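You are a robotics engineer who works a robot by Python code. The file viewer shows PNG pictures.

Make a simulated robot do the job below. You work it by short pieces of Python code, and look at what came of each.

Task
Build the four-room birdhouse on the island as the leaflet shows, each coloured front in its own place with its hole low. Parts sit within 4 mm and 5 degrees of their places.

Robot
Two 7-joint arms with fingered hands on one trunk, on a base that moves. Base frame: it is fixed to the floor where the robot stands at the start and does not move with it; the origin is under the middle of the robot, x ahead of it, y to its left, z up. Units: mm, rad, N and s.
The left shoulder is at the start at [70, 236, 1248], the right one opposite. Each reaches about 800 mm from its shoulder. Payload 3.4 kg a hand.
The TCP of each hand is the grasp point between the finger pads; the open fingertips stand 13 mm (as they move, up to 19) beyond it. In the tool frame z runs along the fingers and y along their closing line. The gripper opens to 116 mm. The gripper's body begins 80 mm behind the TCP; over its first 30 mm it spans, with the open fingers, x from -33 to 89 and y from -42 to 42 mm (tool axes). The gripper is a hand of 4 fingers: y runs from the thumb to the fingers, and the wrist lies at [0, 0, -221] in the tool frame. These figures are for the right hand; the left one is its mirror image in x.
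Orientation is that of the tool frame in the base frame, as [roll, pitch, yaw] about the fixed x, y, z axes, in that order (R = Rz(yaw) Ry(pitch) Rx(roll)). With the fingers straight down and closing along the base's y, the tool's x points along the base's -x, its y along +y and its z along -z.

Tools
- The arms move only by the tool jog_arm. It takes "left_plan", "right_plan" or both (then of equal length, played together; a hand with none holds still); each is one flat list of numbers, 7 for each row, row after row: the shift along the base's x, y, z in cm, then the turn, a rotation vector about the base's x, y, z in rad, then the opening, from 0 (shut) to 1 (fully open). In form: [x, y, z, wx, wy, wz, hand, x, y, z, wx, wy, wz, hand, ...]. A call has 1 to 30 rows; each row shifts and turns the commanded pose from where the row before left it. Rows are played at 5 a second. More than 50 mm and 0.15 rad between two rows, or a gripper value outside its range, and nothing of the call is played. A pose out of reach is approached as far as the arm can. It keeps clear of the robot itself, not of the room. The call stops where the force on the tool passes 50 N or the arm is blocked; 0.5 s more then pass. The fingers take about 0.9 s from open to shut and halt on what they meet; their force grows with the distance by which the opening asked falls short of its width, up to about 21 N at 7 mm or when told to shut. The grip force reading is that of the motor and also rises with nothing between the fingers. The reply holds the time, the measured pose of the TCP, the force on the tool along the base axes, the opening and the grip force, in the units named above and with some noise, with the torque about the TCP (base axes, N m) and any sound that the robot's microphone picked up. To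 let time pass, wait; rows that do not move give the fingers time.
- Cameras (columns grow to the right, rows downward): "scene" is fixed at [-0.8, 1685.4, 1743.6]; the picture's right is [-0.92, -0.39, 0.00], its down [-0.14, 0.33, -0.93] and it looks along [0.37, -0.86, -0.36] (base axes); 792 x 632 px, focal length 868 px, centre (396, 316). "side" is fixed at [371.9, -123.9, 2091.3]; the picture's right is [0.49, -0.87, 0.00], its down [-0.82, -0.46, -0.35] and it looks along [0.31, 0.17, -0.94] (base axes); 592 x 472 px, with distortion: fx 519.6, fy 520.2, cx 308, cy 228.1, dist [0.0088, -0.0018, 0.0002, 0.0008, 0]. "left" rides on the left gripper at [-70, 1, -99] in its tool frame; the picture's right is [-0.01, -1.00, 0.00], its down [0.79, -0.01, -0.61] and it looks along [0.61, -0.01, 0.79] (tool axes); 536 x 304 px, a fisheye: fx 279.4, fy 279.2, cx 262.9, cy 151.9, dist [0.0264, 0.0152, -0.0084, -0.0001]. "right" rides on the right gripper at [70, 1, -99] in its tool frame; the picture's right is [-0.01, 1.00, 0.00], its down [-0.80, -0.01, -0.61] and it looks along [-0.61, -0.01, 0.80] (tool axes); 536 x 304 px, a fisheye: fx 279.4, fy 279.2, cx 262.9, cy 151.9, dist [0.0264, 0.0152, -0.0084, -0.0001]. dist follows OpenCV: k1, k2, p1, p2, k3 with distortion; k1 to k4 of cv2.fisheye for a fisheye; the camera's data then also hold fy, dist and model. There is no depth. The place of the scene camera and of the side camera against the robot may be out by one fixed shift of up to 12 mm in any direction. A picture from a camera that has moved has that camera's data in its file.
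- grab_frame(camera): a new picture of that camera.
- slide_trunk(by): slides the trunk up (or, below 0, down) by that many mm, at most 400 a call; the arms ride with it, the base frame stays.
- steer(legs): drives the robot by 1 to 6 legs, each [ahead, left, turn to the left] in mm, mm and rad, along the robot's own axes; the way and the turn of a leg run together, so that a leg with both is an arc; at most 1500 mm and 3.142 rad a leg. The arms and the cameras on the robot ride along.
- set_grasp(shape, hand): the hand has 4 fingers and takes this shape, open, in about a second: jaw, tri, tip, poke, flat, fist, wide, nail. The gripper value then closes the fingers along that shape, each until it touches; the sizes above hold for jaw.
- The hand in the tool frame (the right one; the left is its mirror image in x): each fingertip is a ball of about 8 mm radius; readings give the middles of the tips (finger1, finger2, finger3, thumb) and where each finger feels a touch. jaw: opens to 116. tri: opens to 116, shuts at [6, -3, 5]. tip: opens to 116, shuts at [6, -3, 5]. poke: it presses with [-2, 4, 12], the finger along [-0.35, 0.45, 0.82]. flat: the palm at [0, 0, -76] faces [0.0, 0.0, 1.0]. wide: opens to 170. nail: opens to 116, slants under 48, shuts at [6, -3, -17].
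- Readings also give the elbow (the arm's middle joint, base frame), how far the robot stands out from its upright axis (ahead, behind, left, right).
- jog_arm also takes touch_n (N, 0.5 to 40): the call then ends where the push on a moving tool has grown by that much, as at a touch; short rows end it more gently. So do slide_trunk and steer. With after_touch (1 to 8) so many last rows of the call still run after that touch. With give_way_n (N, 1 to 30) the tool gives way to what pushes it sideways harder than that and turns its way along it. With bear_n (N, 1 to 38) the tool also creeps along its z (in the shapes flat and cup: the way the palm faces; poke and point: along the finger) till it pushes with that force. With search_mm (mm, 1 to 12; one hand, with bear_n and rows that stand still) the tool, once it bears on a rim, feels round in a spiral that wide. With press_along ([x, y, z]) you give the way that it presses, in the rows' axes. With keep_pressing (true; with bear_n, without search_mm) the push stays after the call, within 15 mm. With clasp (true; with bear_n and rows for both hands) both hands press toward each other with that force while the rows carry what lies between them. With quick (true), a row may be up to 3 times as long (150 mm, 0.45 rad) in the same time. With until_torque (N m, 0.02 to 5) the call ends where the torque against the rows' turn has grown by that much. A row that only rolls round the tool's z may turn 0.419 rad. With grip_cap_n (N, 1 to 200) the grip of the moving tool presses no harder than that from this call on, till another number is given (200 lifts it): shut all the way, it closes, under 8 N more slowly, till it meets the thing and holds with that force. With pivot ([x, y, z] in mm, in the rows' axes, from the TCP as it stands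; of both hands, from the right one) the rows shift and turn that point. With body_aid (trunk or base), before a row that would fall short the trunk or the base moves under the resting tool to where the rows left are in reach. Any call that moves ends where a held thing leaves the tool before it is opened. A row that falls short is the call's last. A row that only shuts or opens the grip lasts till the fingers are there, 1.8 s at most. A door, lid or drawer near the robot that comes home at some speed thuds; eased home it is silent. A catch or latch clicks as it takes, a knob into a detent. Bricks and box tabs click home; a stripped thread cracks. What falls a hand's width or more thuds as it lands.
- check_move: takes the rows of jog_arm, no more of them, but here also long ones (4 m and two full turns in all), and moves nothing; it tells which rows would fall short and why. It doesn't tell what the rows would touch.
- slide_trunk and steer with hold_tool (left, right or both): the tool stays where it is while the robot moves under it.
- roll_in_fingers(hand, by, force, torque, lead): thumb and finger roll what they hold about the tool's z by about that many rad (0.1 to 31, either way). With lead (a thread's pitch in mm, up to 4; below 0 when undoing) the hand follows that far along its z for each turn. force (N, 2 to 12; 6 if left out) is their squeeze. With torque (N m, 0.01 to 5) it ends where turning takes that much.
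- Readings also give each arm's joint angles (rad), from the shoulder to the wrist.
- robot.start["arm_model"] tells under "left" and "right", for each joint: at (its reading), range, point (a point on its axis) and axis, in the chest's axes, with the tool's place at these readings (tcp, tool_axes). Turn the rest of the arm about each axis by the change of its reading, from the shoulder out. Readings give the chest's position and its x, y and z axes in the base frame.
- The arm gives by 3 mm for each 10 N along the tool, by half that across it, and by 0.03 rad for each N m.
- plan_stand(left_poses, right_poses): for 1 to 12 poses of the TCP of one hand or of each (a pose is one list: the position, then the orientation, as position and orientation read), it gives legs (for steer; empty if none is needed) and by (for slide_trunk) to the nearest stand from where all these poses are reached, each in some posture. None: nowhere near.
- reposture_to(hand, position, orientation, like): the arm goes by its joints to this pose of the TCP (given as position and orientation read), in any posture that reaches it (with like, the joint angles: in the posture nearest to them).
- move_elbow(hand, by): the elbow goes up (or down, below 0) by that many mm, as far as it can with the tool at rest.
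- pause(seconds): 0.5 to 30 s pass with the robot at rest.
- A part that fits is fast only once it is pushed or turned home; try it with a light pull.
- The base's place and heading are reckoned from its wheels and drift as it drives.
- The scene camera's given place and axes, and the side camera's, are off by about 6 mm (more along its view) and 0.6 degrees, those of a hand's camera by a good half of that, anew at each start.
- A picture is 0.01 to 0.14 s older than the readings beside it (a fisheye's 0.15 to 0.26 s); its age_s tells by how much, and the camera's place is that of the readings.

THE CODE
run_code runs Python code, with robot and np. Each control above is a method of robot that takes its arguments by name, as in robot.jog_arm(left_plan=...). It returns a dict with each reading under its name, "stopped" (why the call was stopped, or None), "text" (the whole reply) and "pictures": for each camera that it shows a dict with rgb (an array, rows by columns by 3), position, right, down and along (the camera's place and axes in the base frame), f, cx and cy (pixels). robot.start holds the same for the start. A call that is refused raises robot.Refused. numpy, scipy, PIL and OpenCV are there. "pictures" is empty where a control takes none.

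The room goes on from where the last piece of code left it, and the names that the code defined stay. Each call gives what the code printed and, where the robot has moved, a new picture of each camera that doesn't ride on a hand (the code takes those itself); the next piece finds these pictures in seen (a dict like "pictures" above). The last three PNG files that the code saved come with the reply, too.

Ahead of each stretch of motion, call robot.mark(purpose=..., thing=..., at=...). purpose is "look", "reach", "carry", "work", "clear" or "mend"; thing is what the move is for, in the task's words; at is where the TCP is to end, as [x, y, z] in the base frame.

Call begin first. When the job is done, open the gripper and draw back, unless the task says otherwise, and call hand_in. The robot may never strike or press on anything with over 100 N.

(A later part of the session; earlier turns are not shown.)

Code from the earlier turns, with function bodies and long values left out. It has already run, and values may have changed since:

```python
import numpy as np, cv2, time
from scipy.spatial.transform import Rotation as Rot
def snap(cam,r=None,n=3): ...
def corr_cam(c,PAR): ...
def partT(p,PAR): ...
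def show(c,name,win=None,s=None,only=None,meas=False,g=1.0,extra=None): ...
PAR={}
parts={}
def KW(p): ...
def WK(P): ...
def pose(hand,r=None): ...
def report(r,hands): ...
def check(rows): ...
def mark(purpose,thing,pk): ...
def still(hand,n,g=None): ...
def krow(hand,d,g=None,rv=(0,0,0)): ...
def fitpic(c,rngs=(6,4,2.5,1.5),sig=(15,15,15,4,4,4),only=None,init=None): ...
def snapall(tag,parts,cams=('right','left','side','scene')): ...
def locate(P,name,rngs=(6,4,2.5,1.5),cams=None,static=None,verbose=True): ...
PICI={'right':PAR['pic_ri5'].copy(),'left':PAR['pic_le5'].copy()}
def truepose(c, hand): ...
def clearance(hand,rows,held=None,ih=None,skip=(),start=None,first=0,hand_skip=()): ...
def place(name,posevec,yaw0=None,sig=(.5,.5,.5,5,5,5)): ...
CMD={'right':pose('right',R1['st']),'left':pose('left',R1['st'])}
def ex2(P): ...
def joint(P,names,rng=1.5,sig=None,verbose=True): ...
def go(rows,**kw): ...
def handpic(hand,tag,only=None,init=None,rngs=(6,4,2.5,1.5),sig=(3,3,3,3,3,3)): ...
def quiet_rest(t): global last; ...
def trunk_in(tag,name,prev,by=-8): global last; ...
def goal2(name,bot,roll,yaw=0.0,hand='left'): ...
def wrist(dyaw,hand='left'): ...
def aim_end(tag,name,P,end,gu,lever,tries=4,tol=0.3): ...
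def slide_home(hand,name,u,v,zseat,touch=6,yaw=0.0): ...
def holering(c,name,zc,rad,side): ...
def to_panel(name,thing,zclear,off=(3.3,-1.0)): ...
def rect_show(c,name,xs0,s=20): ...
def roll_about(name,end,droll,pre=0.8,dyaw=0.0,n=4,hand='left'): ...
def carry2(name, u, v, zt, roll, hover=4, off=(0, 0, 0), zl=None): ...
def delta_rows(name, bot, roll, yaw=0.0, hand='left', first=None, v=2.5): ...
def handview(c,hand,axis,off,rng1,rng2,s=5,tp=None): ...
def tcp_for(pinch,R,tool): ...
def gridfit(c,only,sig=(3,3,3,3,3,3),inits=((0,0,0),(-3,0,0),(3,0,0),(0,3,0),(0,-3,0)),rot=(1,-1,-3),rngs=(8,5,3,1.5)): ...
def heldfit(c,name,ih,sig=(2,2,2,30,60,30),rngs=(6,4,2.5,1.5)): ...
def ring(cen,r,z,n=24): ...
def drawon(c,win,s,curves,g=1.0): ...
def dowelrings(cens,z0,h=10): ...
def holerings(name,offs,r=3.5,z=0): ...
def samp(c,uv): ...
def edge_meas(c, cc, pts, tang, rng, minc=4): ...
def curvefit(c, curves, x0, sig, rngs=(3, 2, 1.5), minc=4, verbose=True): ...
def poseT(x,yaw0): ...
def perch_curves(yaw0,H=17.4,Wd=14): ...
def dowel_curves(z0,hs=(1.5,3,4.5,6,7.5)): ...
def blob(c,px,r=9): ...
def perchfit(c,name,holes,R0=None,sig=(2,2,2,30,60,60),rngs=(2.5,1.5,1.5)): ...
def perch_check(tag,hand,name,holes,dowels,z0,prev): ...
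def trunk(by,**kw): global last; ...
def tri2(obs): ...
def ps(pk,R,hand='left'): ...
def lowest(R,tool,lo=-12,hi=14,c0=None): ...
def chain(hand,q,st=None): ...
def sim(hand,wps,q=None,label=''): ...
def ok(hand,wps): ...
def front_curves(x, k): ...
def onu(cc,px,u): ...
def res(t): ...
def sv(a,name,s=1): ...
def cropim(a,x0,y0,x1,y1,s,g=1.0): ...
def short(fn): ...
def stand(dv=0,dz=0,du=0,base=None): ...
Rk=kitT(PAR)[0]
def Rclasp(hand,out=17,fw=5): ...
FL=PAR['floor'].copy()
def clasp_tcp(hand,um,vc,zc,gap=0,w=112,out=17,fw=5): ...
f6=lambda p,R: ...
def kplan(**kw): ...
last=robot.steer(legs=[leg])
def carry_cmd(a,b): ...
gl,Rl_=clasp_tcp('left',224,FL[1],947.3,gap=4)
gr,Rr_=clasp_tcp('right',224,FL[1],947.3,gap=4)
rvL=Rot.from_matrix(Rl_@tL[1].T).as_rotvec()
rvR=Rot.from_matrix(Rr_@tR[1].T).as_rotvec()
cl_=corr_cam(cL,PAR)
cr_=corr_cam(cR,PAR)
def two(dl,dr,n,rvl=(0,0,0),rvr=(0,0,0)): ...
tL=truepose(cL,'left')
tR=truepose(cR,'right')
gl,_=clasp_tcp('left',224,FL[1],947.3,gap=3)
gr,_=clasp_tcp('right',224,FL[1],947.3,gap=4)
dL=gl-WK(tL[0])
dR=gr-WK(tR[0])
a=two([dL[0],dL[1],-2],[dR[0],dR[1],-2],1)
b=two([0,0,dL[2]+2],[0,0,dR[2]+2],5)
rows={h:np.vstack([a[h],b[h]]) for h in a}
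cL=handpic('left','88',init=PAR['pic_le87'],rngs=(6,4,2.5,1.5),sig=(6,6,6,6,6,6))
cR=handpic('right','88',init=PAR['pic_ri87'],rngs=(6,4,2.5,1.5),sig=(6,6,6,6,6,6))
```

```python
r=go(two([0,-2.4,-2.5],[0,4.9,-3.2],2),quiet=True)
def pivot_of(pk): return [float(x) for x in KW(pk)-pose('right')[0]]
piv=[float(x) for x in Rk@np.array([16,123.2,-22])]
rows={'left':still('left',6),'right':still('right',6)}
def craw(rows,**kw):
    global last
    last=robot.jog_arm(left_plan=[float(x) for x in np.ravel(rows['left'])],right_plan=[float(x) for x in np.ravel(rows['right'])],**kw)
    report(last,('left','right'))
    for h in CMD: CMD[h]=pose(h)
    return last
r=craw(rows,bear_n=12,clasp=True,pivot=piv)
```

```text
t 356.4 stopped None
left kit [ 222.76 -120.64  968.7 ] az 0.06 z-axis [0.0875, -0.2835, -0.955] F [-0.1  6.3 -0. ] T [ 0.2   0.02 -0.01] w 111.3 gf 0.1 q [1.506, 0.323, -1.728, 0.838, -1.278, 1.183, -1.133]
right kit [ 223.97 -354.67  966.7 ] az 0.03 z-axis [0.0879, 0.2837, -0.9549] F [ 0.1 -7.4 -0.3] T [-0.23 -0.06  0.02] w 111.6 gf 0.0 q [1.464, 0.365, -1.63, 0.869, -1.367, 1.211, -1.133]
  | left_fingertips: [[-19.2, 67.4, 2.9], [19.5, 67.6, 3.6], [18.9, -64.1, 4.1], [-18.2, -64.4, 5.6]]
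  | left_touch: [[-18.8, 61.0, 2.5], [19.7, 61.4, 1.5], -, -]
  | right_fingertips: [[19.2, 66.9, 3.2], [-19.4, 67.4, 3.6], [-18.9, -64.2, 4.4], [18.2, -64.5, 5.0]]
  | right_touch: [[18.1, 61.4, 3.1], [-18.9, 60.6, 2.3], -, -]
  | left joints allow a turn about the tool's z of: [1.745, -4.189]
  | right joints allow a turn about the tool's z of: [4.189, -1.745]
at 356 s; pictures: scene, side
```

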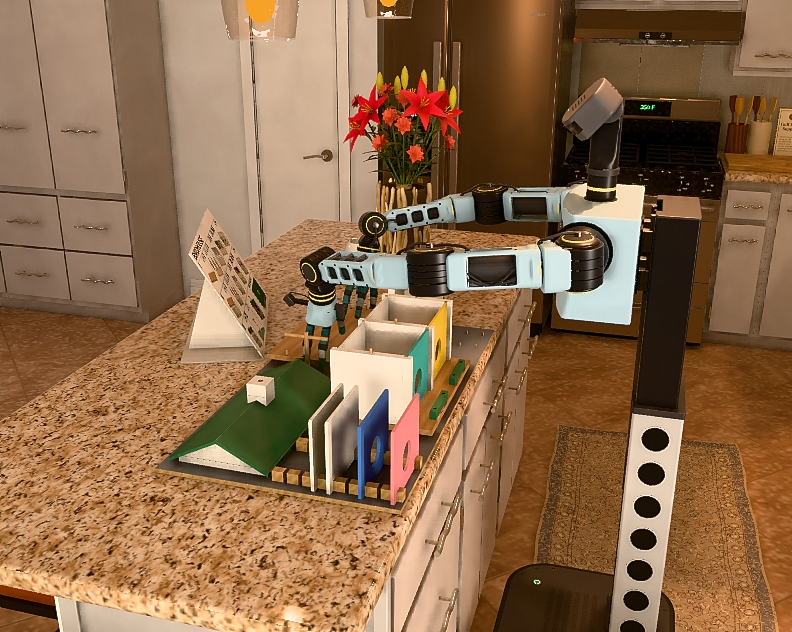

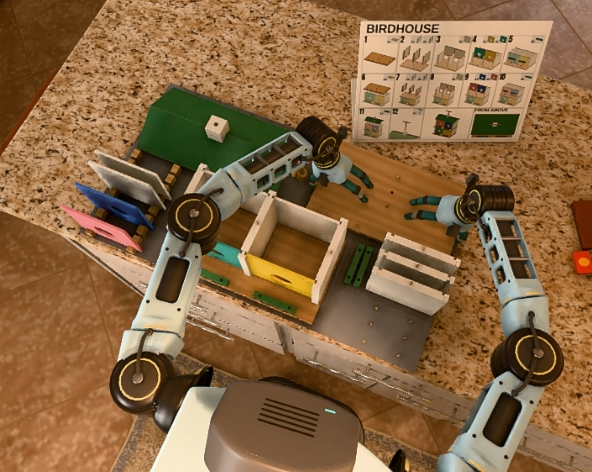

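```python
print(last['text'])
mark('carry','upper floor',[-16,123,1116])
rows=two([0,0,0],[0,0,0],3); b=two([0,0,8],[0,0,8],4); c_=two([0,0,0],[0,0,0],3)
rows={h:np.vstack([rows[h],b[h],c_[h]]) for h in rows}
r=craw(rows,bear_n=12,clasp=True,pivot=piv)
print(last['left_force'],last['right_force'])
```

```text
clock: 356.4
left_position: [877.2, 43.5, 968.7]
left_orientation: [-2.854, 0.091, -3.024]
left_force: [-1.6, 12.3, 0.1]
left_mean force: [-0.82, 6.28, -0.05]
left_wrist_torque: [0.2, 0.04, -0.01]
left_gripper_width: 111.3
left_grip_force: 0.1
left_shape: jaw
left_fingertips: [[-19.2, 67.4, 2.9], [19.5, 67.6, 3.6], [18.9, -64.1, 4.1], [-18.2, -64.4, 5.6]]
left_touch: [[-18.8, 61.0, 2.5], [19.7, 61.4, 1.5], -, -]
left_joint angles: [1.506, 0.323, -1.728, 0.838, -1.278, 1.183, -1.133]
left_elbow: [559.8, 193.2, 1231.8]
right_position: [905.6, -188.8, 966.7]
right_orientation: [-2.854, -0.092, 0.117]
right_force: [1.7, -11.7, -0.3]
right_mean force: [0.92, -7.3, -0.33]
right_wrist_torque: [-0.22, -0.09, 0.02]
right_gripper_width: 111.6
right_grip_force: 0.0
right_shape: jaw
right_fingertips: [[19.2, 66.9, 3.2], [-19.4, 67.4, 3.6], [-18.9, -64.2, 4.4], [18.2, -64.5, 5.0]]
right_touch: [[18.1, 61.4, 3.1], [-18.9, 60.6, 2.3], -, -]
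right_joint angles: [1.464, 0.365, -1.63, 0.869, -1.367, 1.211, -1.133]
right_elbow: [623.8, -407.9, 1223.5]
left joints allow a turn about the tool's z of: [1.745, -4.189]
right joints allow a turn about the tool's z of: [4.189, -1.745]
trunk travel left (down, up): [-760.0, 180.0]
robot x, y, heading: [257.0, -141.9, 0.119]
stands out: [721.0, 263.0, 364.0, 372.0]
chest position: [264.2, -141.2, 1252.9]
chest axes: [[0.9932, 0.1163, -0.0041], [-0.1163, 0.9932, 0.0002], [0.0041, 0.0003, 1.0]]
t 359.0 stopped None
left kit [ 223.54 -115.7   974.9 ] az -0.05 z-axis [0.085, -0.2828, -0.9554] F [ 0.  13.5 -1.8] T [0.18 0.02 0.01] w 110.4 gf 0.0 q [1.52, 0.339, -1.724, 0.855, -1.276, 1.197, -1.129]
right kit [ 223.91 -359.5   975.4 ] az -0.14 z-axis [0.087, 0.2806, -0.9559] F [  0.1 -13.9  -1.6] T [-0.25  0.06 -0.02] w 111.5 gf 0.1 q [1.478, 0.377, -1.627, 0.878, -1.363, 1.234, -1.127]
  | left_fingertips: [[-18.8, 61.9, 5.0], [18.8, 61.6, 5.2], [18.9, -64.1, 4.1], [-18.2, -64.4, 5.6]]
  | left_touch: [[-18.8, 58.3, 7.2], [18.4, 57.6, 6.3], -, -]
  | right_fingertips: [[18.3, 63.4, 5.2], [-18.7, 64.0, 5.1], [-18.9, -64.2, 4.4], [18.2, -64.5, 5.0]]
  | right_touch: [[19.2, 58.0, 5.9], [-18.8, 58.0, 5.1], -, -]
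  | left joints allow a turn about the tool's z of: [1.745, -4.189]
  | right joints allow a turn about the tool's z of: [4.189, -1.745]
[-2.1, 12.4, -2.1] [1.2, -13.1, -2.5]
at 359 s; pictures: scene, side
```

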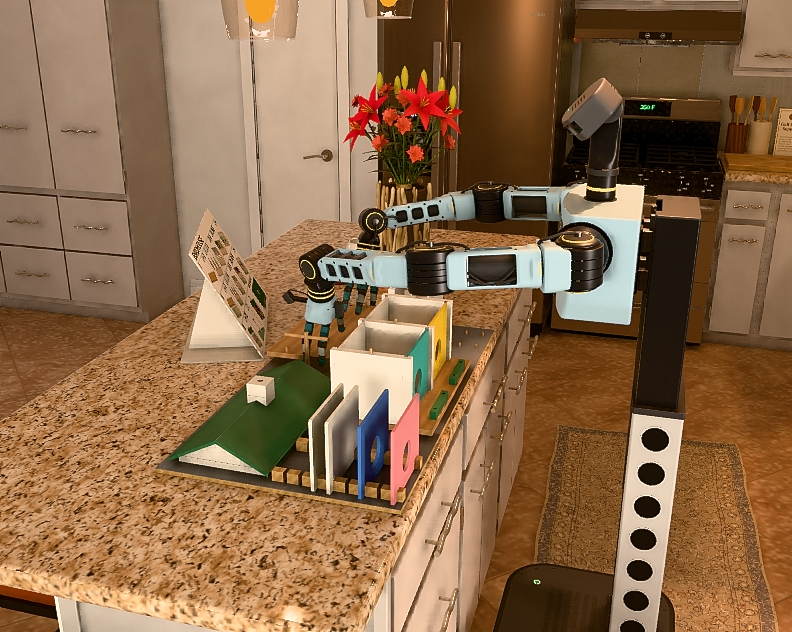

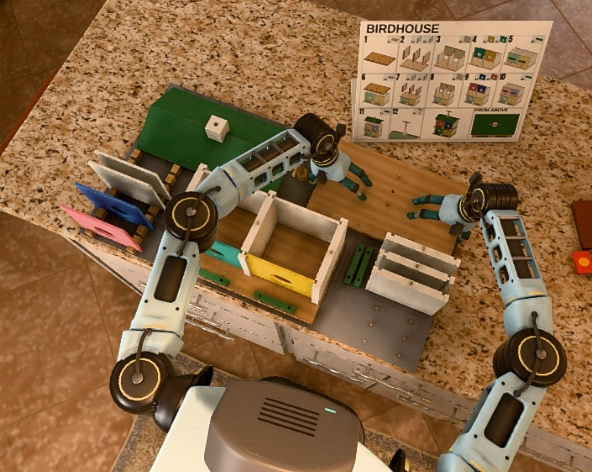

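```python
def floorfit(tag,guess,sig=(4,4,4,15,25,25),psig=(4,4,4,5,5,5),rngs=(6,4,2.5,1.5),pre=(6,4,2.5,1.5),draw=True):
    place('floor',guess,sig=sig)
    P=snapall(tag,parts)
    for cam in ('left','right'):
        try:
            fitpic(P[cam],rngs=pre,sig=psig,only=[n for n in parts if n!='floor'],init=PICI.get(cam))
        except Exception as e: print(cam,'fit',e)
    for cam in ('side','scene'):
        fitpic(P[cam],rngs=(2,1.5),sig=(1,1,1,1,1,1),only=[n for n in parts if n!='floor'])
    locate(P,'floor',rngs=rngs); joint(P,['floor'])
    for cam in ('left','right'): PICI[cam]=PAR['pic_'+P[cam]['id']].copy()
    R,t=partT(parts['floor'],PAR)
    print('holes',[WK(t+R@[20,v,-11.1]).round(2).tolist() for v in (163,0,-163)])
    for h in ('left','right'):
        p,Rh=truepose(P[h],h); print(h,'true',WK(p).round(1),'tips in floor',[((p+Rh@np.array(x)-t)@R).round(1).tolist() for x in last[h+'_fingertips'][:2]])
    if draw: show(P['left'],'a.png',s=2.5); show(P['right'],'b.png',s=2.5)
    return P
PICI['left']=PAR['pic_le88'].copy(); PICI['right']=PAR['pic_ri88'].copy()
P=floorfit('89',FL+[0,0,6,0,0,0])
show(P['scene'],'c.png',win=(240,270,440,400),s=6)
```

```text
res [('le89', 139, 0.3)]
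le89 [ 3.27  4.11 -6.67 -8.27 -0.55 -5.15] [2.74 2.75 1.42 0.53 0.7  1.13]
res [('ri89', 49, 0.22)]
ri89 [ 1.62 -1.86  1.25 -6.36 -0.99  1.44] [3.35 2.83 2.96 0.86 1.06 1.  ]
res [('si89', 820, 0.17)]
si89 [-0.06 -0.16  0.1   0.21 -0.07  0.23] [0.53 0.53 0.21 0.61 0.6  0.3 ]
res [('sc89', 713, 0.26)]
sc89 [-0.2   0.05  0.12 -0.08 -0.34 -0.11] [0.39 0.3  0.43 0.51 0.67 0.56]
res [('ri89', 81, 0.31), ('le89', 160, 0.27), ('si89', 864, 0.19), ('sc89', 754, 0.26)]
floor [ 240.34 -233.55  960.58   -0.89   -3.74    9.92] sd [0.41 0.27 0.26 2.21 1.34 3.61] bottom centre [ 240.23 -233.59  949.46] [('right', 32), ('left', 21), ('side', 44), ('scene', 41)]
res [('ri89', 82, 0.32), ('le89', 161, 0.28), ('si89', 865, 0.19), ('sc89', 753, 0.26)]
floor [ 240.29 -233.52  960.49   -0.43   -3.68    9.89] [0.41 0.27 0.25 2.21 1.33 3.69]
holes [[260.24, -70.57, 948.59], [260.18, -233.57, 949.19], [260.11, -396.57, 949.79]]
left true [ 226.7 -107.3  975.6] tips in floor [[6.6, 184.3, -4.7], [-30.8, 183.7, -8.5]]
right true [ 224.6 -351.8  974.7] tips in floor [[4.6, -177.7, -7.6], [-32.2, -178.2, -11.4]]
at 359 s; pictures: a.png, b.png, c.png
```

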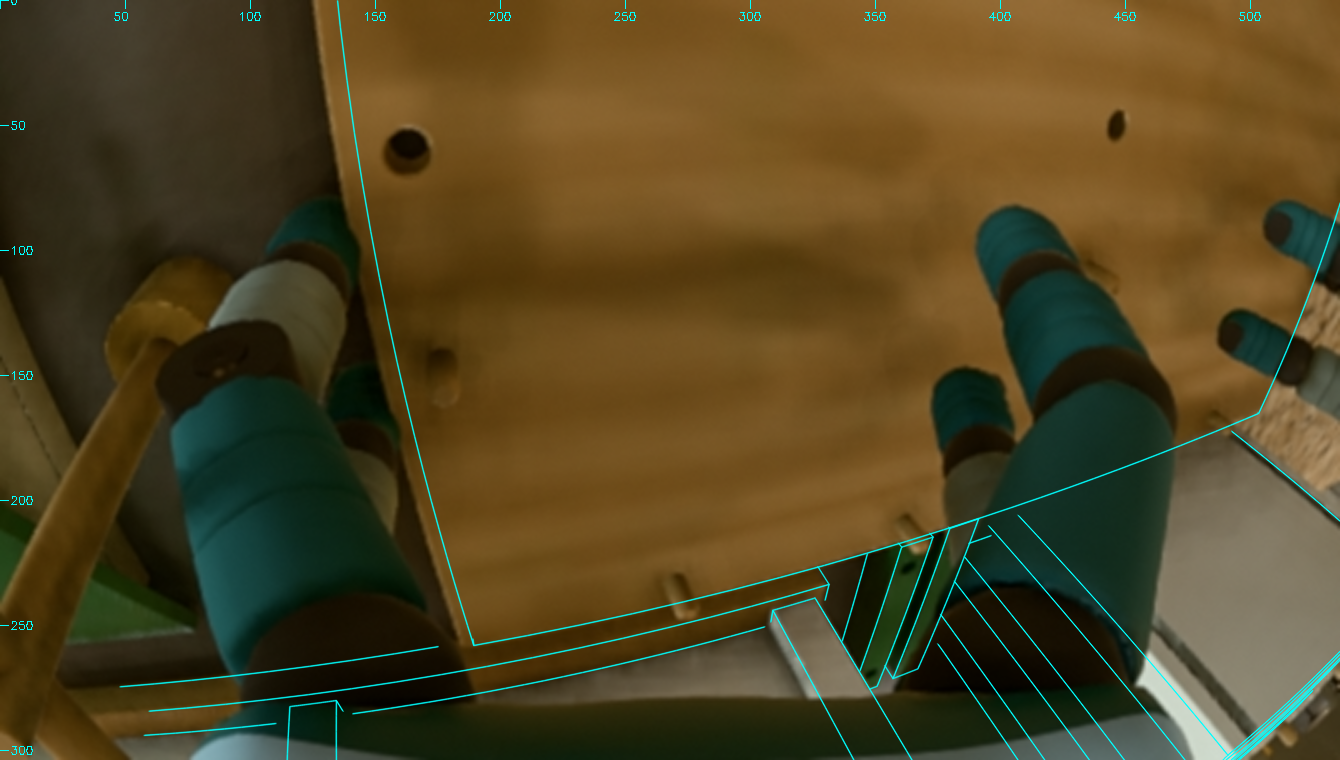

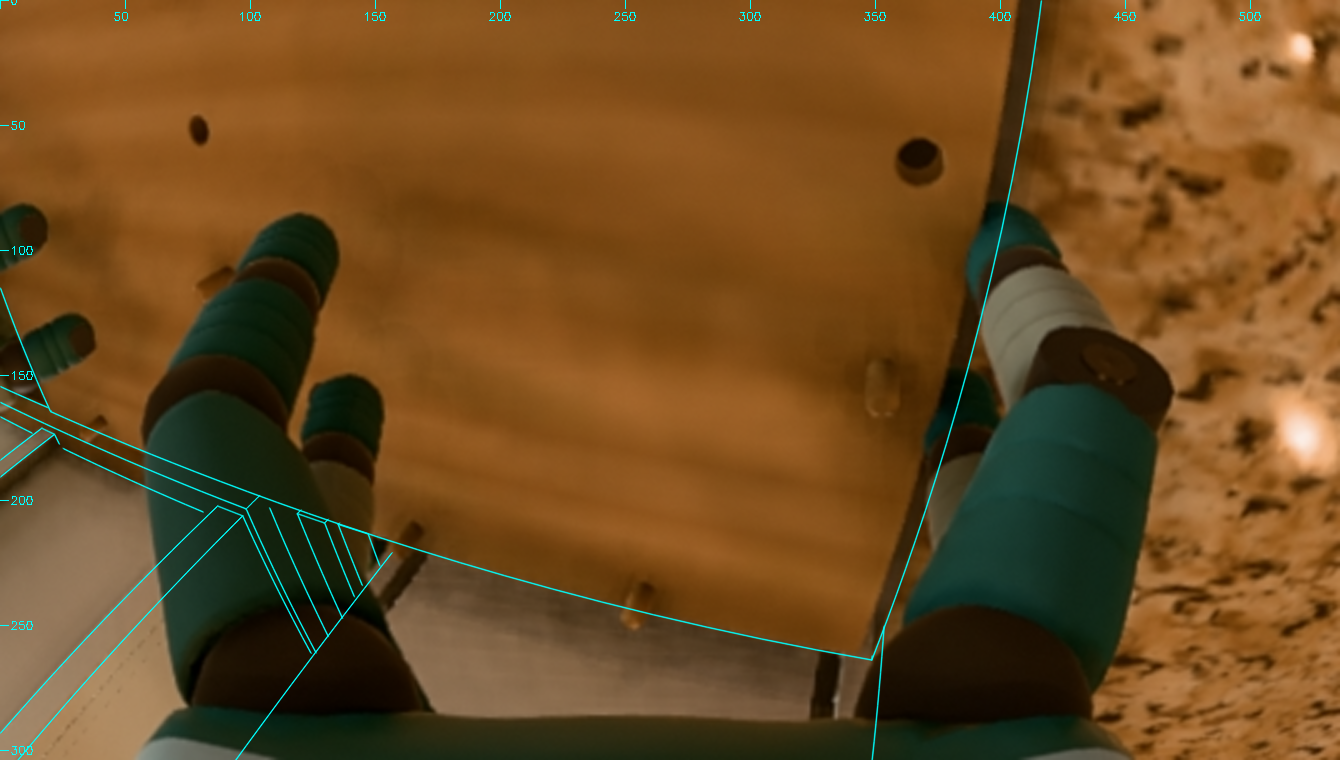

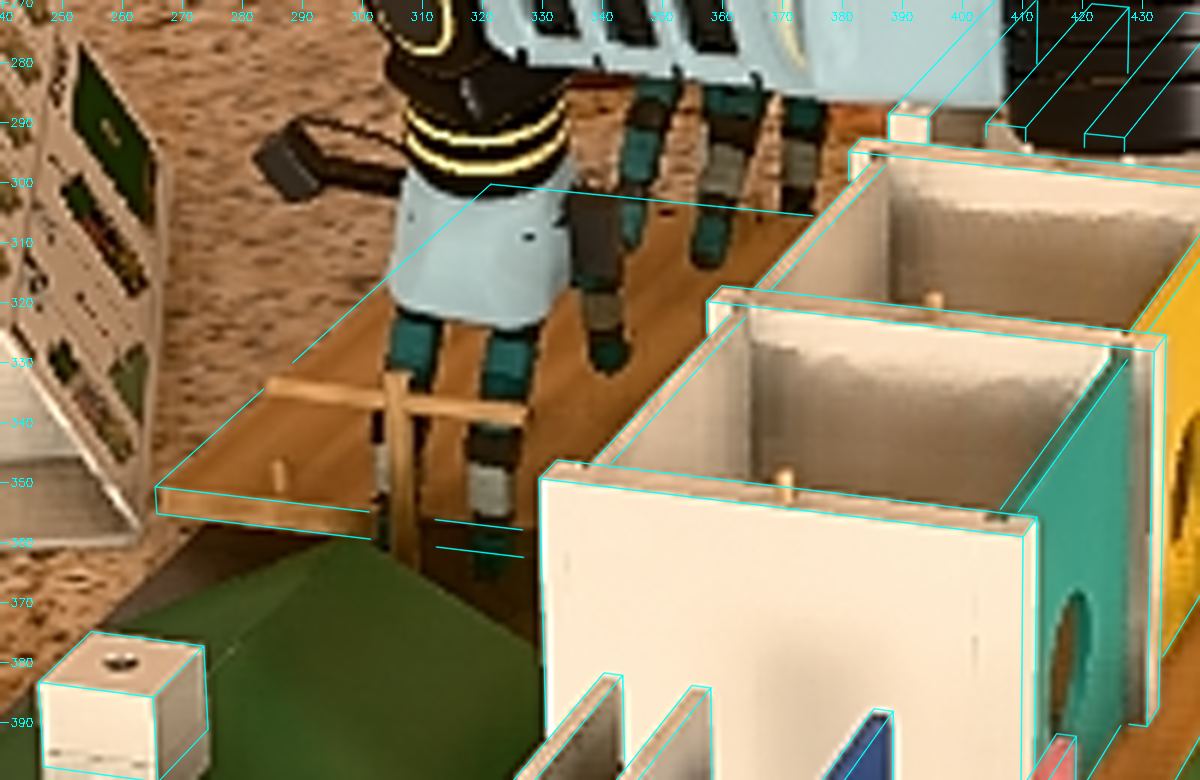

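```python
def holepx():
    out={}
    for cam,pxs in HP.items():
        cx=snap(cam,n=3)
        out[cam]=[darkblob(cx,p,r) for p,r in pxs]
    return out
def darkblob(cx,p,r):
    a=cx['flt'][...,0]
    for it in range(3):
        x0,y0=int(round(p[0])),int(round(p[1]))
        w=a[max(y0-r,0):y0+r+1,x0-r:x0+r+1]
        bg=np.median(np.r_[w[0],w[-1],w[:,0],w[:,-1]]); m=np.clip(0.8*bg-w,0,0.25*bg)
        yy,xx=np.mgrid[:w.shape[0],:w.shape[1]]
        p=(x0-r+(xx*m).sum()/m.sum(),max(y0-r,0)+(yy*m).sum()/m.sum())
    return np.round(p,2)
HP={'left':[((163,60.5),14),((446.6,50),10)],'right':[((367.6,64.4),14),((79.6,52),10)]}
H0=holepx(); print(H0)
mark('carry','upper floor',[-16,123,1116])
trunk(166)
quiet_rest(0.5); report(last,('left','right')); print(holepx())
```

```text
{'left': [array([162.43,  60.52]), array([446.09,  49.99])], 'right': [array([367.19,  64.21]), array([79.22, 51.87])]}
trunk None [266.1, -140.7, 1418.9] 
t 362.4 stopped None
left kit [ 223.5  -116.91 1141.1 ] az 0.06 z-axis [0.0846, -0.2845, -0.9549] F [ 0.2 11.2 -1.6] T [0.16 0.02 0.03] w 111.4 gf 0.1 q [1.52, 0.342, -1.724, 0.862, -1.274, 1.194, -1.126]
right kit [ 222.66 -358.14 1140.  ] az -0.14 z-axis [0.0859, 0.2844, -0.9549] F [ -0.2 -10.9  -1.3] T [-0.15  0.05 -0.03] w 112.2 gf 0.0 q [1.477, 0.38, -1.625, 0.885, -1.365, 1.23, -1.126]
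  | left_fingertips: [[-18.8, 63.9, 4.9], [19.0, 63.9, 4.2], [18.9, -64.1, 4.1], [-18.2, -64.4, 5.6]]
  | left_touch: [[-18.8, 57.9, 5.0], [19.4, 58.8, 5.6], -, -]
  | right_fingertips: [[19.3, 63.3, 4.4], [-18.7, 64.0, 5.1], [-18.9, -64.2, 4.4], [18.2, -64.5, 5.0]]
  | right_touch: [[19.6, 57.9, 6.0], [-18.4, 57.9, 6.6], -, -]
{'left': [array([157.96,  60.89]), array([442.77,  48.86])], 'right': [array([367.78,  64.53]), array([80.17, 51.45])]}
at 362 s; pictures: scene, side
```

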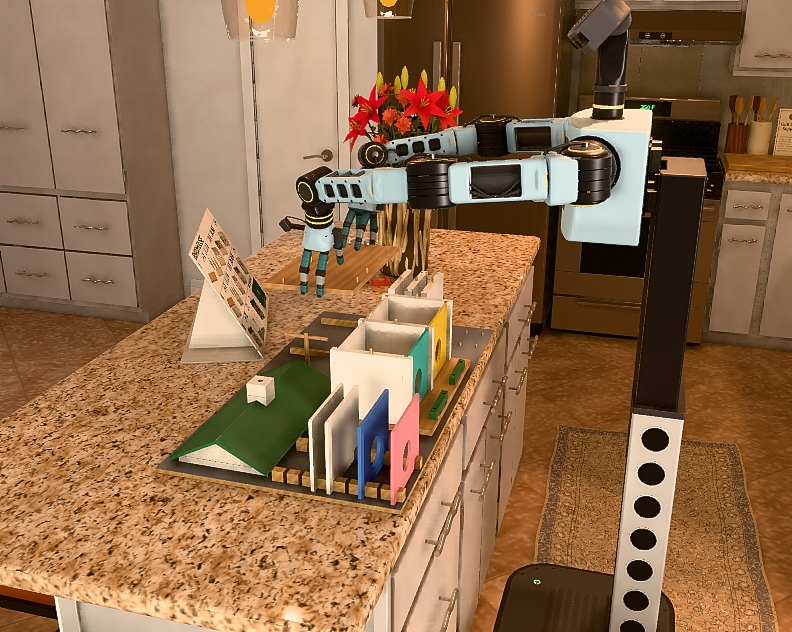

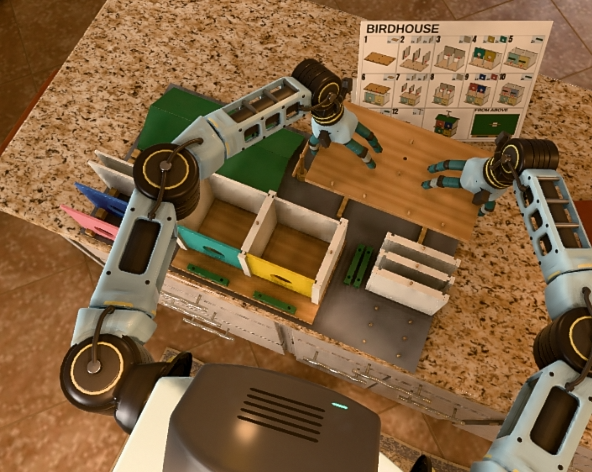

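```python
def floorfix(tag,guess,sig=(4,4,4,15,25,25),rngs=(5,3,2,1.5),draw=True):
    place('floor',guess,sig=sig)
    P=snapall(tag,parts,cams=('side','scene'))
    for cam in ('side','scene'):
        fitpic(P[cam],rngs=(2,1.5),sig=(1,1,1,1,1,1),only=[n for n in parts if n!='floor'])
    locate(P,'floor',rngs=rngs); joint(P,['floor'])
    R,t=partT(parts['floor'],PAR)
    print('holes',[WK(t+R@[20,v,-11.1]).round(2).tolist() for v in (163,0,-163)])
    return P
P=floorfix('90',PAR[parts['floor']['pose']]+[0,0,166,0,0,0])
F90=PAR[parts['floor']['pose']].copy()
assert F90[2]>1122
hd=last['robot x, y, heading'][2]; dk=PAR['kit'][3]*1e-3-hd
d=-F90[1]
leg=[float(-d*np.sin(dk)),float(d*np.cos(dk)),0.0]; print(leg)
prev=last
last=robot.steer(legs=[leg]); report(last,('left','right'))
quiet_rest(0.8); report(last,('left','right')); print(last['robot x, y, heading'],WK(last['chest position']))
print(holepx())
```

```text
res [('si90', 714, 0.18)]
si90 [ 0.06 -0.06  0.14  0.07  0.07  0.13] [0.58 0.55 0.22 0.63 0.64 0.38]
res [('sc90', 825, 0.26)]
sc90 [ 0.06  0.25 -0.01 -0.43  0.08 -0.21] [0.28 0.25 0.41 0.45 0.52 0.52]
res [('si90', 810, 0.18), ('sc90', 943, 0.27)]
floor [ 239.06 -232.62 1124.82    1.      0.33   17.02] sd [0.26 0.29 0.28 1.98 1.48 2.08] bottom centre [ 238.87 -232.62 1113.7 ] [('side', 96), ('scene', 118)]
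res [('si90', 816, 0.18), ('sc90', 945, 0.27)]
floor [ 239.07 -232.59 1124.83    0.9     0.5    17.01] [0.26 0.29 0.28 1.99 1.48 2.08]
holes [[258.73, -69.57, 1113.48], [258.88, -232.57, 1113.39], [259.02, -395.57, 1113.31]]
[0.5897239200431923, 232.5887996327003, 0.0]
t 371.6 stopped None
left kit [ 224.7   117.14 1140.7 ] az 0.18 z-axis [0.088, -0.2853, -0.9544] F [-0.3 10.1 -2.3] T [ 0.14  0.04 -0.03] w 111.4 gf 0.0 q [1.522, 0.342, -1.724, 0.862, -1.274, 1.194, -1.126]
right kit [ 222.86 -123.27 1140.7 ] az 0.03 z-axis [0.086, 0.2866, -0.9542] F [  0.3 -10.1  -1.7] T [-0.12  0.04 -0.02] w 112.3 gf 0.2 q [1.477, 0.382, -1.623, 0.887, -1.363, 1.232, -1.126]
  | left_fingertips: [[-18.8, 63.9, 4.9], [19.0, 63.9, 4.2], [18.9, -64.1, 4.1], [-18.2, -64.4, 5.6]]
  | left_touch: [[-18.9, 59.6, 5.9], [19.6, 59.6, 5.7], -, -]
  | right_fingertips: [[19.3, 63.3, 4.4], [-18.7, 64.0, 5.1], [-18.9, -64.2, 4.4], [18.2, -64.5, 5.0]]
  | right_touch: [[18.9, 58.9, 5.5], [-19.0, 58.1, 6.0], -, -]
t 372.5 stopped None
left kit [ 224.75  117.54 1140.7 ] az 0.18 z-axis [0.088, -0.2853, -0.9544] F [-0.4 10.5 -1.7] T [ 0.2   0.03 -0.06] w 110.8 gf 0.0 q [1.522, 0.342, -1.724, 0.862, -1.274, 1.194, -1.126]
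right kit [ 222.78 -123.06 1140.7 ] az 0.09 z-axis [0.0838, 0.2847, -0.9549] F [  0.  -10.3  -1.9] T [-0.15  0.08 -0.03] w 112.2 gf 0.0 q [1.477, 0.382, -1.623, 0.887, -1.363, 1.232, -1.126]
  | left_fingertips: [[-18.8, 63.9, 4.9], [19.3, 64.4, 4.6], [18.9, -64.1, 4.1], [-18.2, -64.4, 5.6]]
  | left_touch: [[-19.9, 58.6, 5.0], [19.3, 59.1, 6.6], -, -]
  | right_fingertips: [[19.3, 63.3, 4.4], [-18.7, 64.0, 5.1], [-18.9, -64.2, 4.4], [18.2, -64.5, 5.0]]
  | right_touch: [[19.0, 58.0, 6.7], [-18.7, 58.6, 5.9], -, -]
[233.1, 93.5, 0.118] [-405.646    3.719 1418.9  ]
{'left': [array([157.92,  60.07]), array([441.62,  48.55])], 'right': [array([367.89,  63.37]), array([81.4 , 50.36])]}
at 373 s; pictures: scene, side
```

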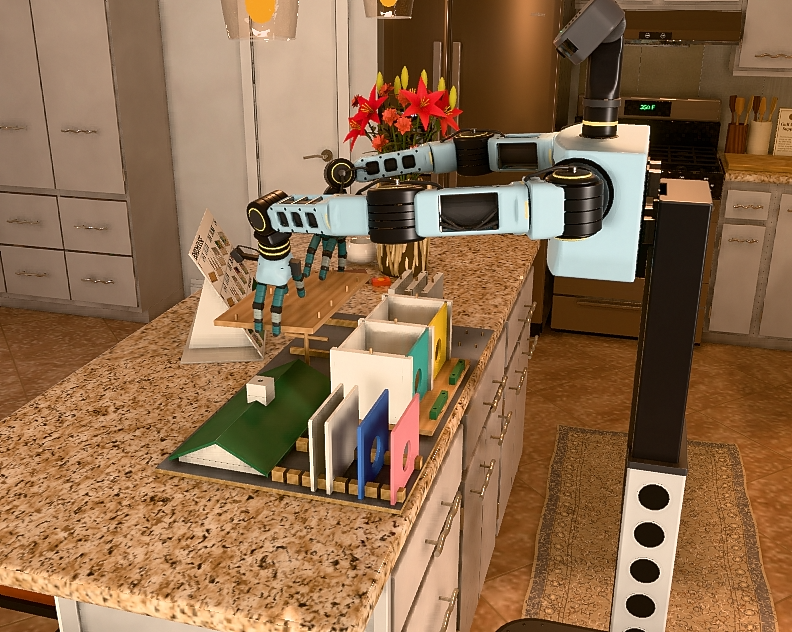

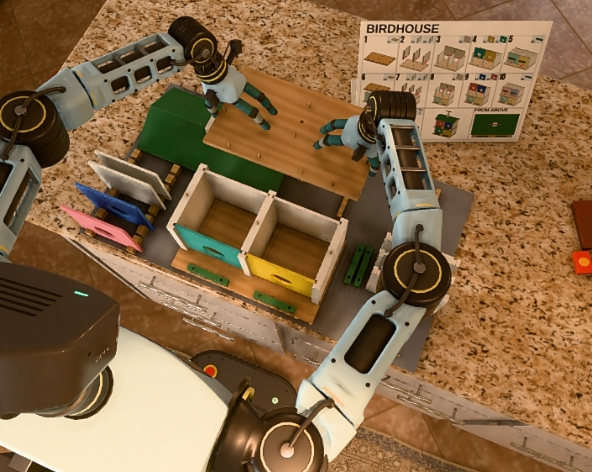

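```python
for h in CMD: CMD[h]=pose(h)
P=floorfix('91',F90+[1,234,0,0,0,5],rngs=(6,4,3,2,1.5))
F91=PAR[parts['floor']['pose']].copy()
show(P['side'],'a.png',win=(150,40,420,330),s=4); show(P['scene'],'b.png',win=(200,240,480,420),s=4.5)
d=np.array([0,0,1123.0])-F91[:3]; print(d)
rows=two(d,d,10); print(check(rows)[:150])
```

```text
res [('si91', 847, 0.18)]
si91 [-0.34 -0.22  0.11  0.21 -0.35  0.31] [0.56 0.54 0.28 0.62 0.63 0.4 ]
res [('sc91', 824, 0.27)]
sc91 [ 0.18  0.23 -0.1  -0.41  0.29 -0.2 ] [0.28 0.26 0.42 0.46 0.52 0.53]
res [('si91', 929, 0.17), ('sc91', 961, 0.28)]
floor [ 237.64   -0.04 1124.6     1.04   -1.89   36.95] sd [0.25 0.34 0.25 1.76 1.31 1.87] bottom centre [ 237.23   -0.06 1113.49] [('side', 82), ('scene', 137)]
res [('si91', 937, 0.18), ('sc91', 961, 0.27)]
floor [ 237.78    0.01 1124.53    1.9    -1.64   37.07] [0.24 0.34 0.26 1.68 1.33 1.87]
holes [[257.04, 163.03, 1112.44], [257.35, 0.03, 1112.69], [257.67, -162.97, 1112.95]]
[-237.777   -0.014   -1.526]
every row is in reach
left fingertips at the last pose, as now bent (base frame): [[628.0, 311.0, 1119.0], [590.0, 307.0, 1116.0], [601.0, 185.0, 1153
at 373 s; pictures: scene, side, a.png, b.png
```

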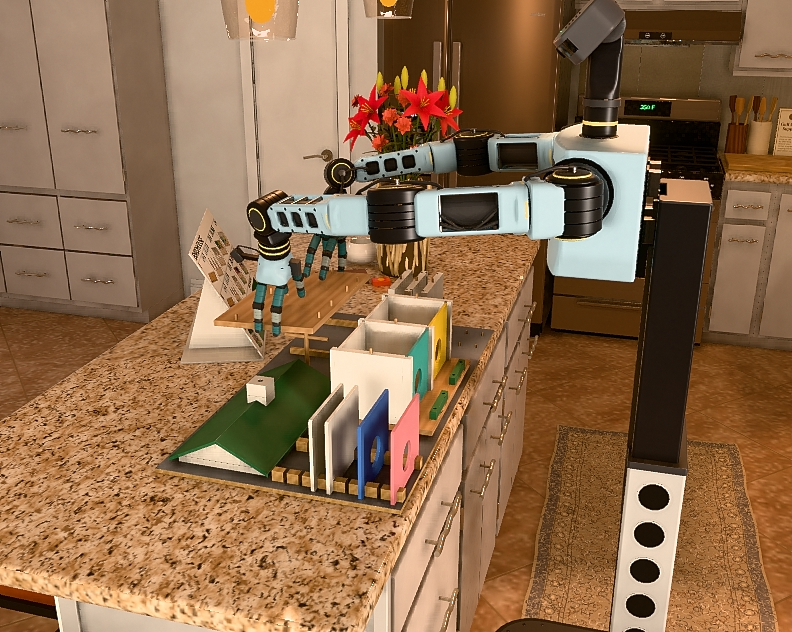

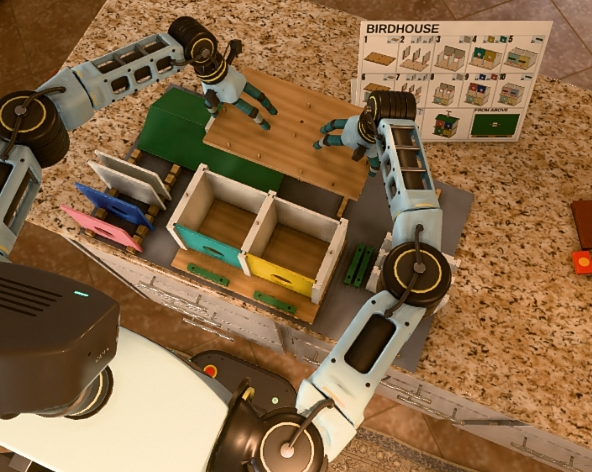

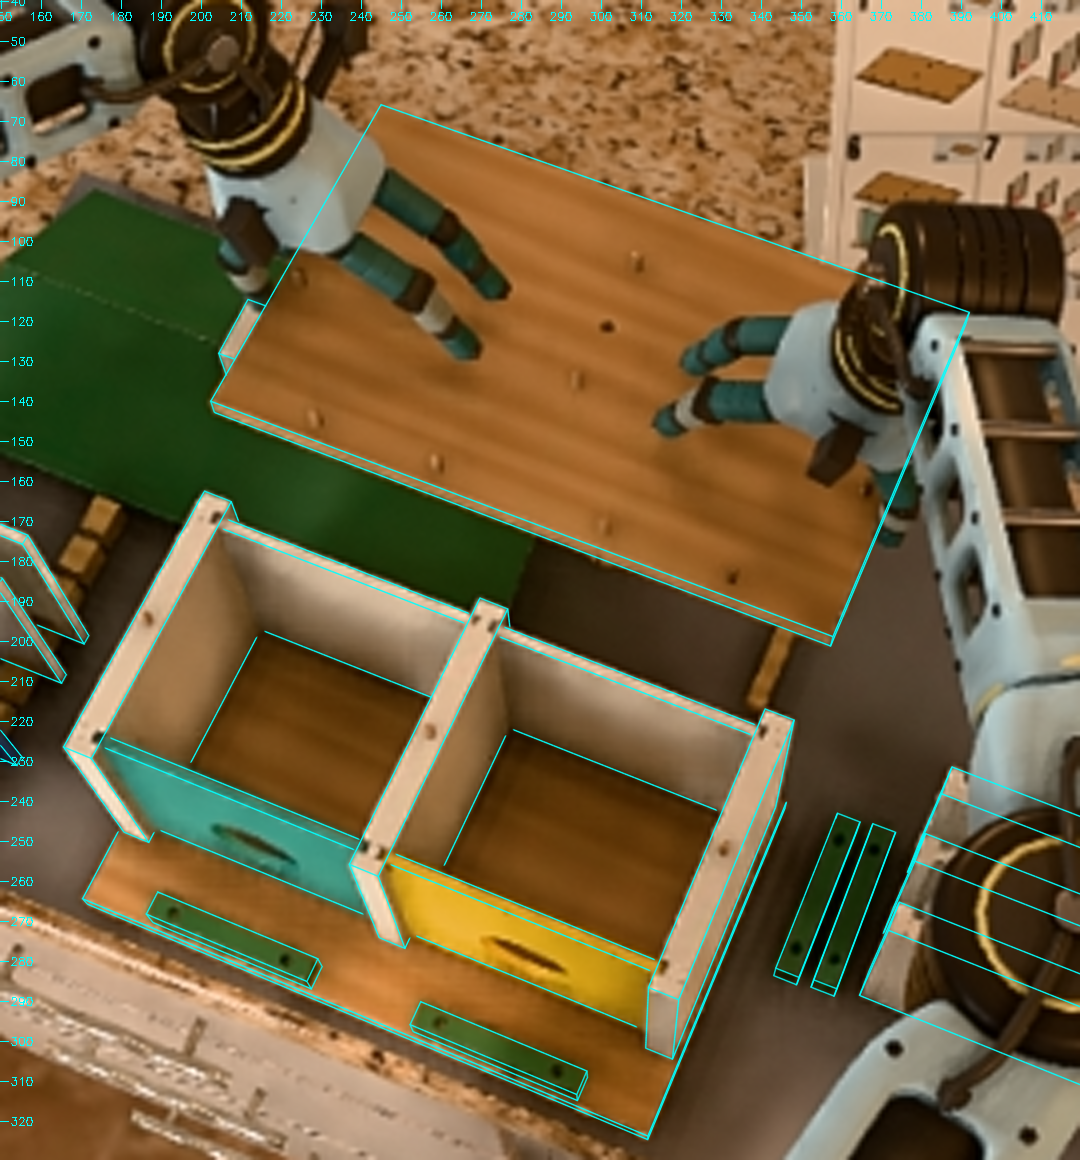

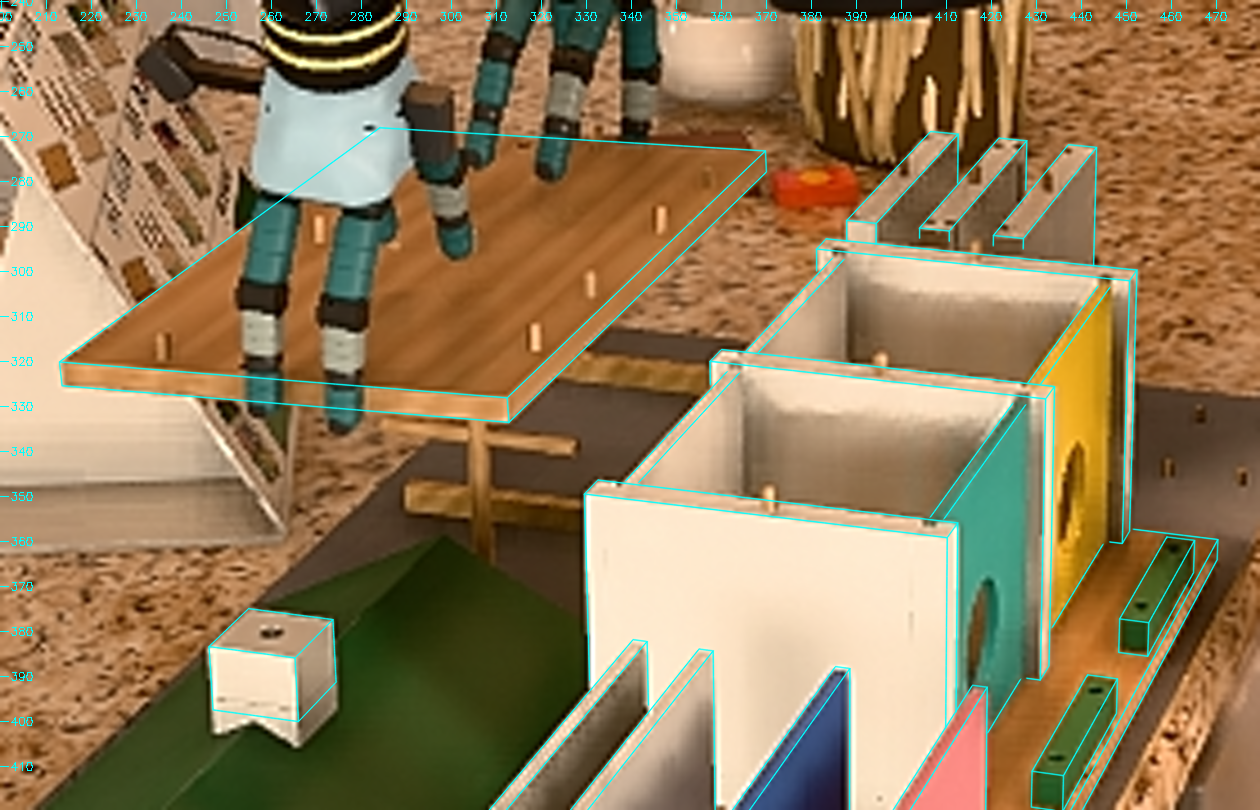

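```python
piv=[float(x) for x in Rk@np.array([16,120.5,-16])]
def cl_rows(ds,rvs):
    return {h:np.array([krow(h,d,rv=rv) for d,rv in zip(ds,rvs)]) for h in ('left','right')}
w=np.array([.4,.8,1,1,1,1,1,1,1,.8,.5,.25]); w/=w.sum()
wz=np.r_[np.zeros(9),.3,.4,.3]
wr_=np.r_[np.ones(8)/8,np.zeros(4)]
ds=[[-237.8*a,0,-6.5*b] for a,b in zip(w,wz)]; rvs=[[0.0015*c_,-0.044*c_,-0.0015*c_] for c_ in wr_]
rows=cl_rows(ds,rvs)
mark('carry','upper floor',[-16,120,1116])
r=craw(rows,bear_n=12,clasp=True,pivot=piv)
quiet_rest(0.5)
P=floorfix('92',[0,0,1118,0,0,0],rngs=(6,4,3,2,1.5))
show(P['side'],'a.png',win=(130,100,400,340),s=4.5); show(P['scene'],'b.png',win=(280,230,500,420),s=5.5)
print(holepx())
```

```text
t 375.6 stopped None
left kit [ -16.34  118.76 1134.9 ] az -0.05 z-axis [0.1241, -0.2828, -0.9511] F [-1.4 11.6 -2.5] T [ 0.19  0.05 -0.02] w 111.2 gf 0.0 q [1.62, 0.979, -1.876, 2.215, -1.745, 1.03, -0.332]
right kit [ -15.6  -121.86 1135.2 ] az -0.14 z-axis [0.1267, 0.2881, -0.9492] F [  0.7 -11.8  -1. ] T [-0.18  0.04 -0.02] w 112.2 gf 0.0 q [1.48, 1.042, -1.735, 2.231, -1.78, 1.087, -0.37]
  | left_fingertips: [[-18.8, 64.1, 4.6], [19.1, 64.9, 5.1], [18.9, -64.1, 4.1], [-18.2, -64.4, 5.6]]
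  | left_touch: [[-18.9, 59.3, 4.7], [19.0, 58.7, 4.2], -, -]
  | right_fingertips: [[19.3, 63.3, 4.4], [-18.9, 63.8, 4.3], [-18.9, -64.2, 4.4], [18.2, -64.5, 5.0]]
  | right_touch: [[18.6, 58.8, 4.9], [-19.0, 59.0, 5.9], -, -]
  | left joints allow a turn about the tool's z of: [2.618, -3.316]
  | right joints allow a turn about the tool's z of: [3.316, -2.618]
res [('si92', 270, 0.19)]
si92 [-0.11  0.05  0.14  0.01 -0.08 -0.11] [0.59 0.61 0.28 0.74 0.67 0.37]
res [('sc92', 601, 0.25)]
sc92 [-0.09  0.41 -0.14 -0.66 -0.25 -0.52] [0.39 0.29 0.45 0.5  0.66 0.57]
res [('si92', 317, 0.18), ('sc92', 740, 0.25)]
floor [  -1.01   -0.3  1118.79   -0.97   -2.     -5.53] sd [0.25 0.3  0.27 1.65 1.47 2.29] bottom centre [  -0.95   -0.32 1107.66] [('side', 47), ('scene', 139)]
res [('si92', 317, 0.18), ('sc92', 740, 0.25)]
floor [  -1.     -0.31 1118.79   -1.36   -2.     -5.56] [0.25 0.3  0.27 1.54 1.46 2.27]
holes [[19.28, 162.64, 1107.47], [19.06, -0.36, 1107.8], [18.83, -163.36, 1108.12]]
{'left': [array([157.1 ,  60.25]), array([441.42,  48.15])], 'right': [array([369.63,  63.15]), array([83.07, 50.4 ])]}
at 376 s; pictures: scene, side, a.png, b.png
```

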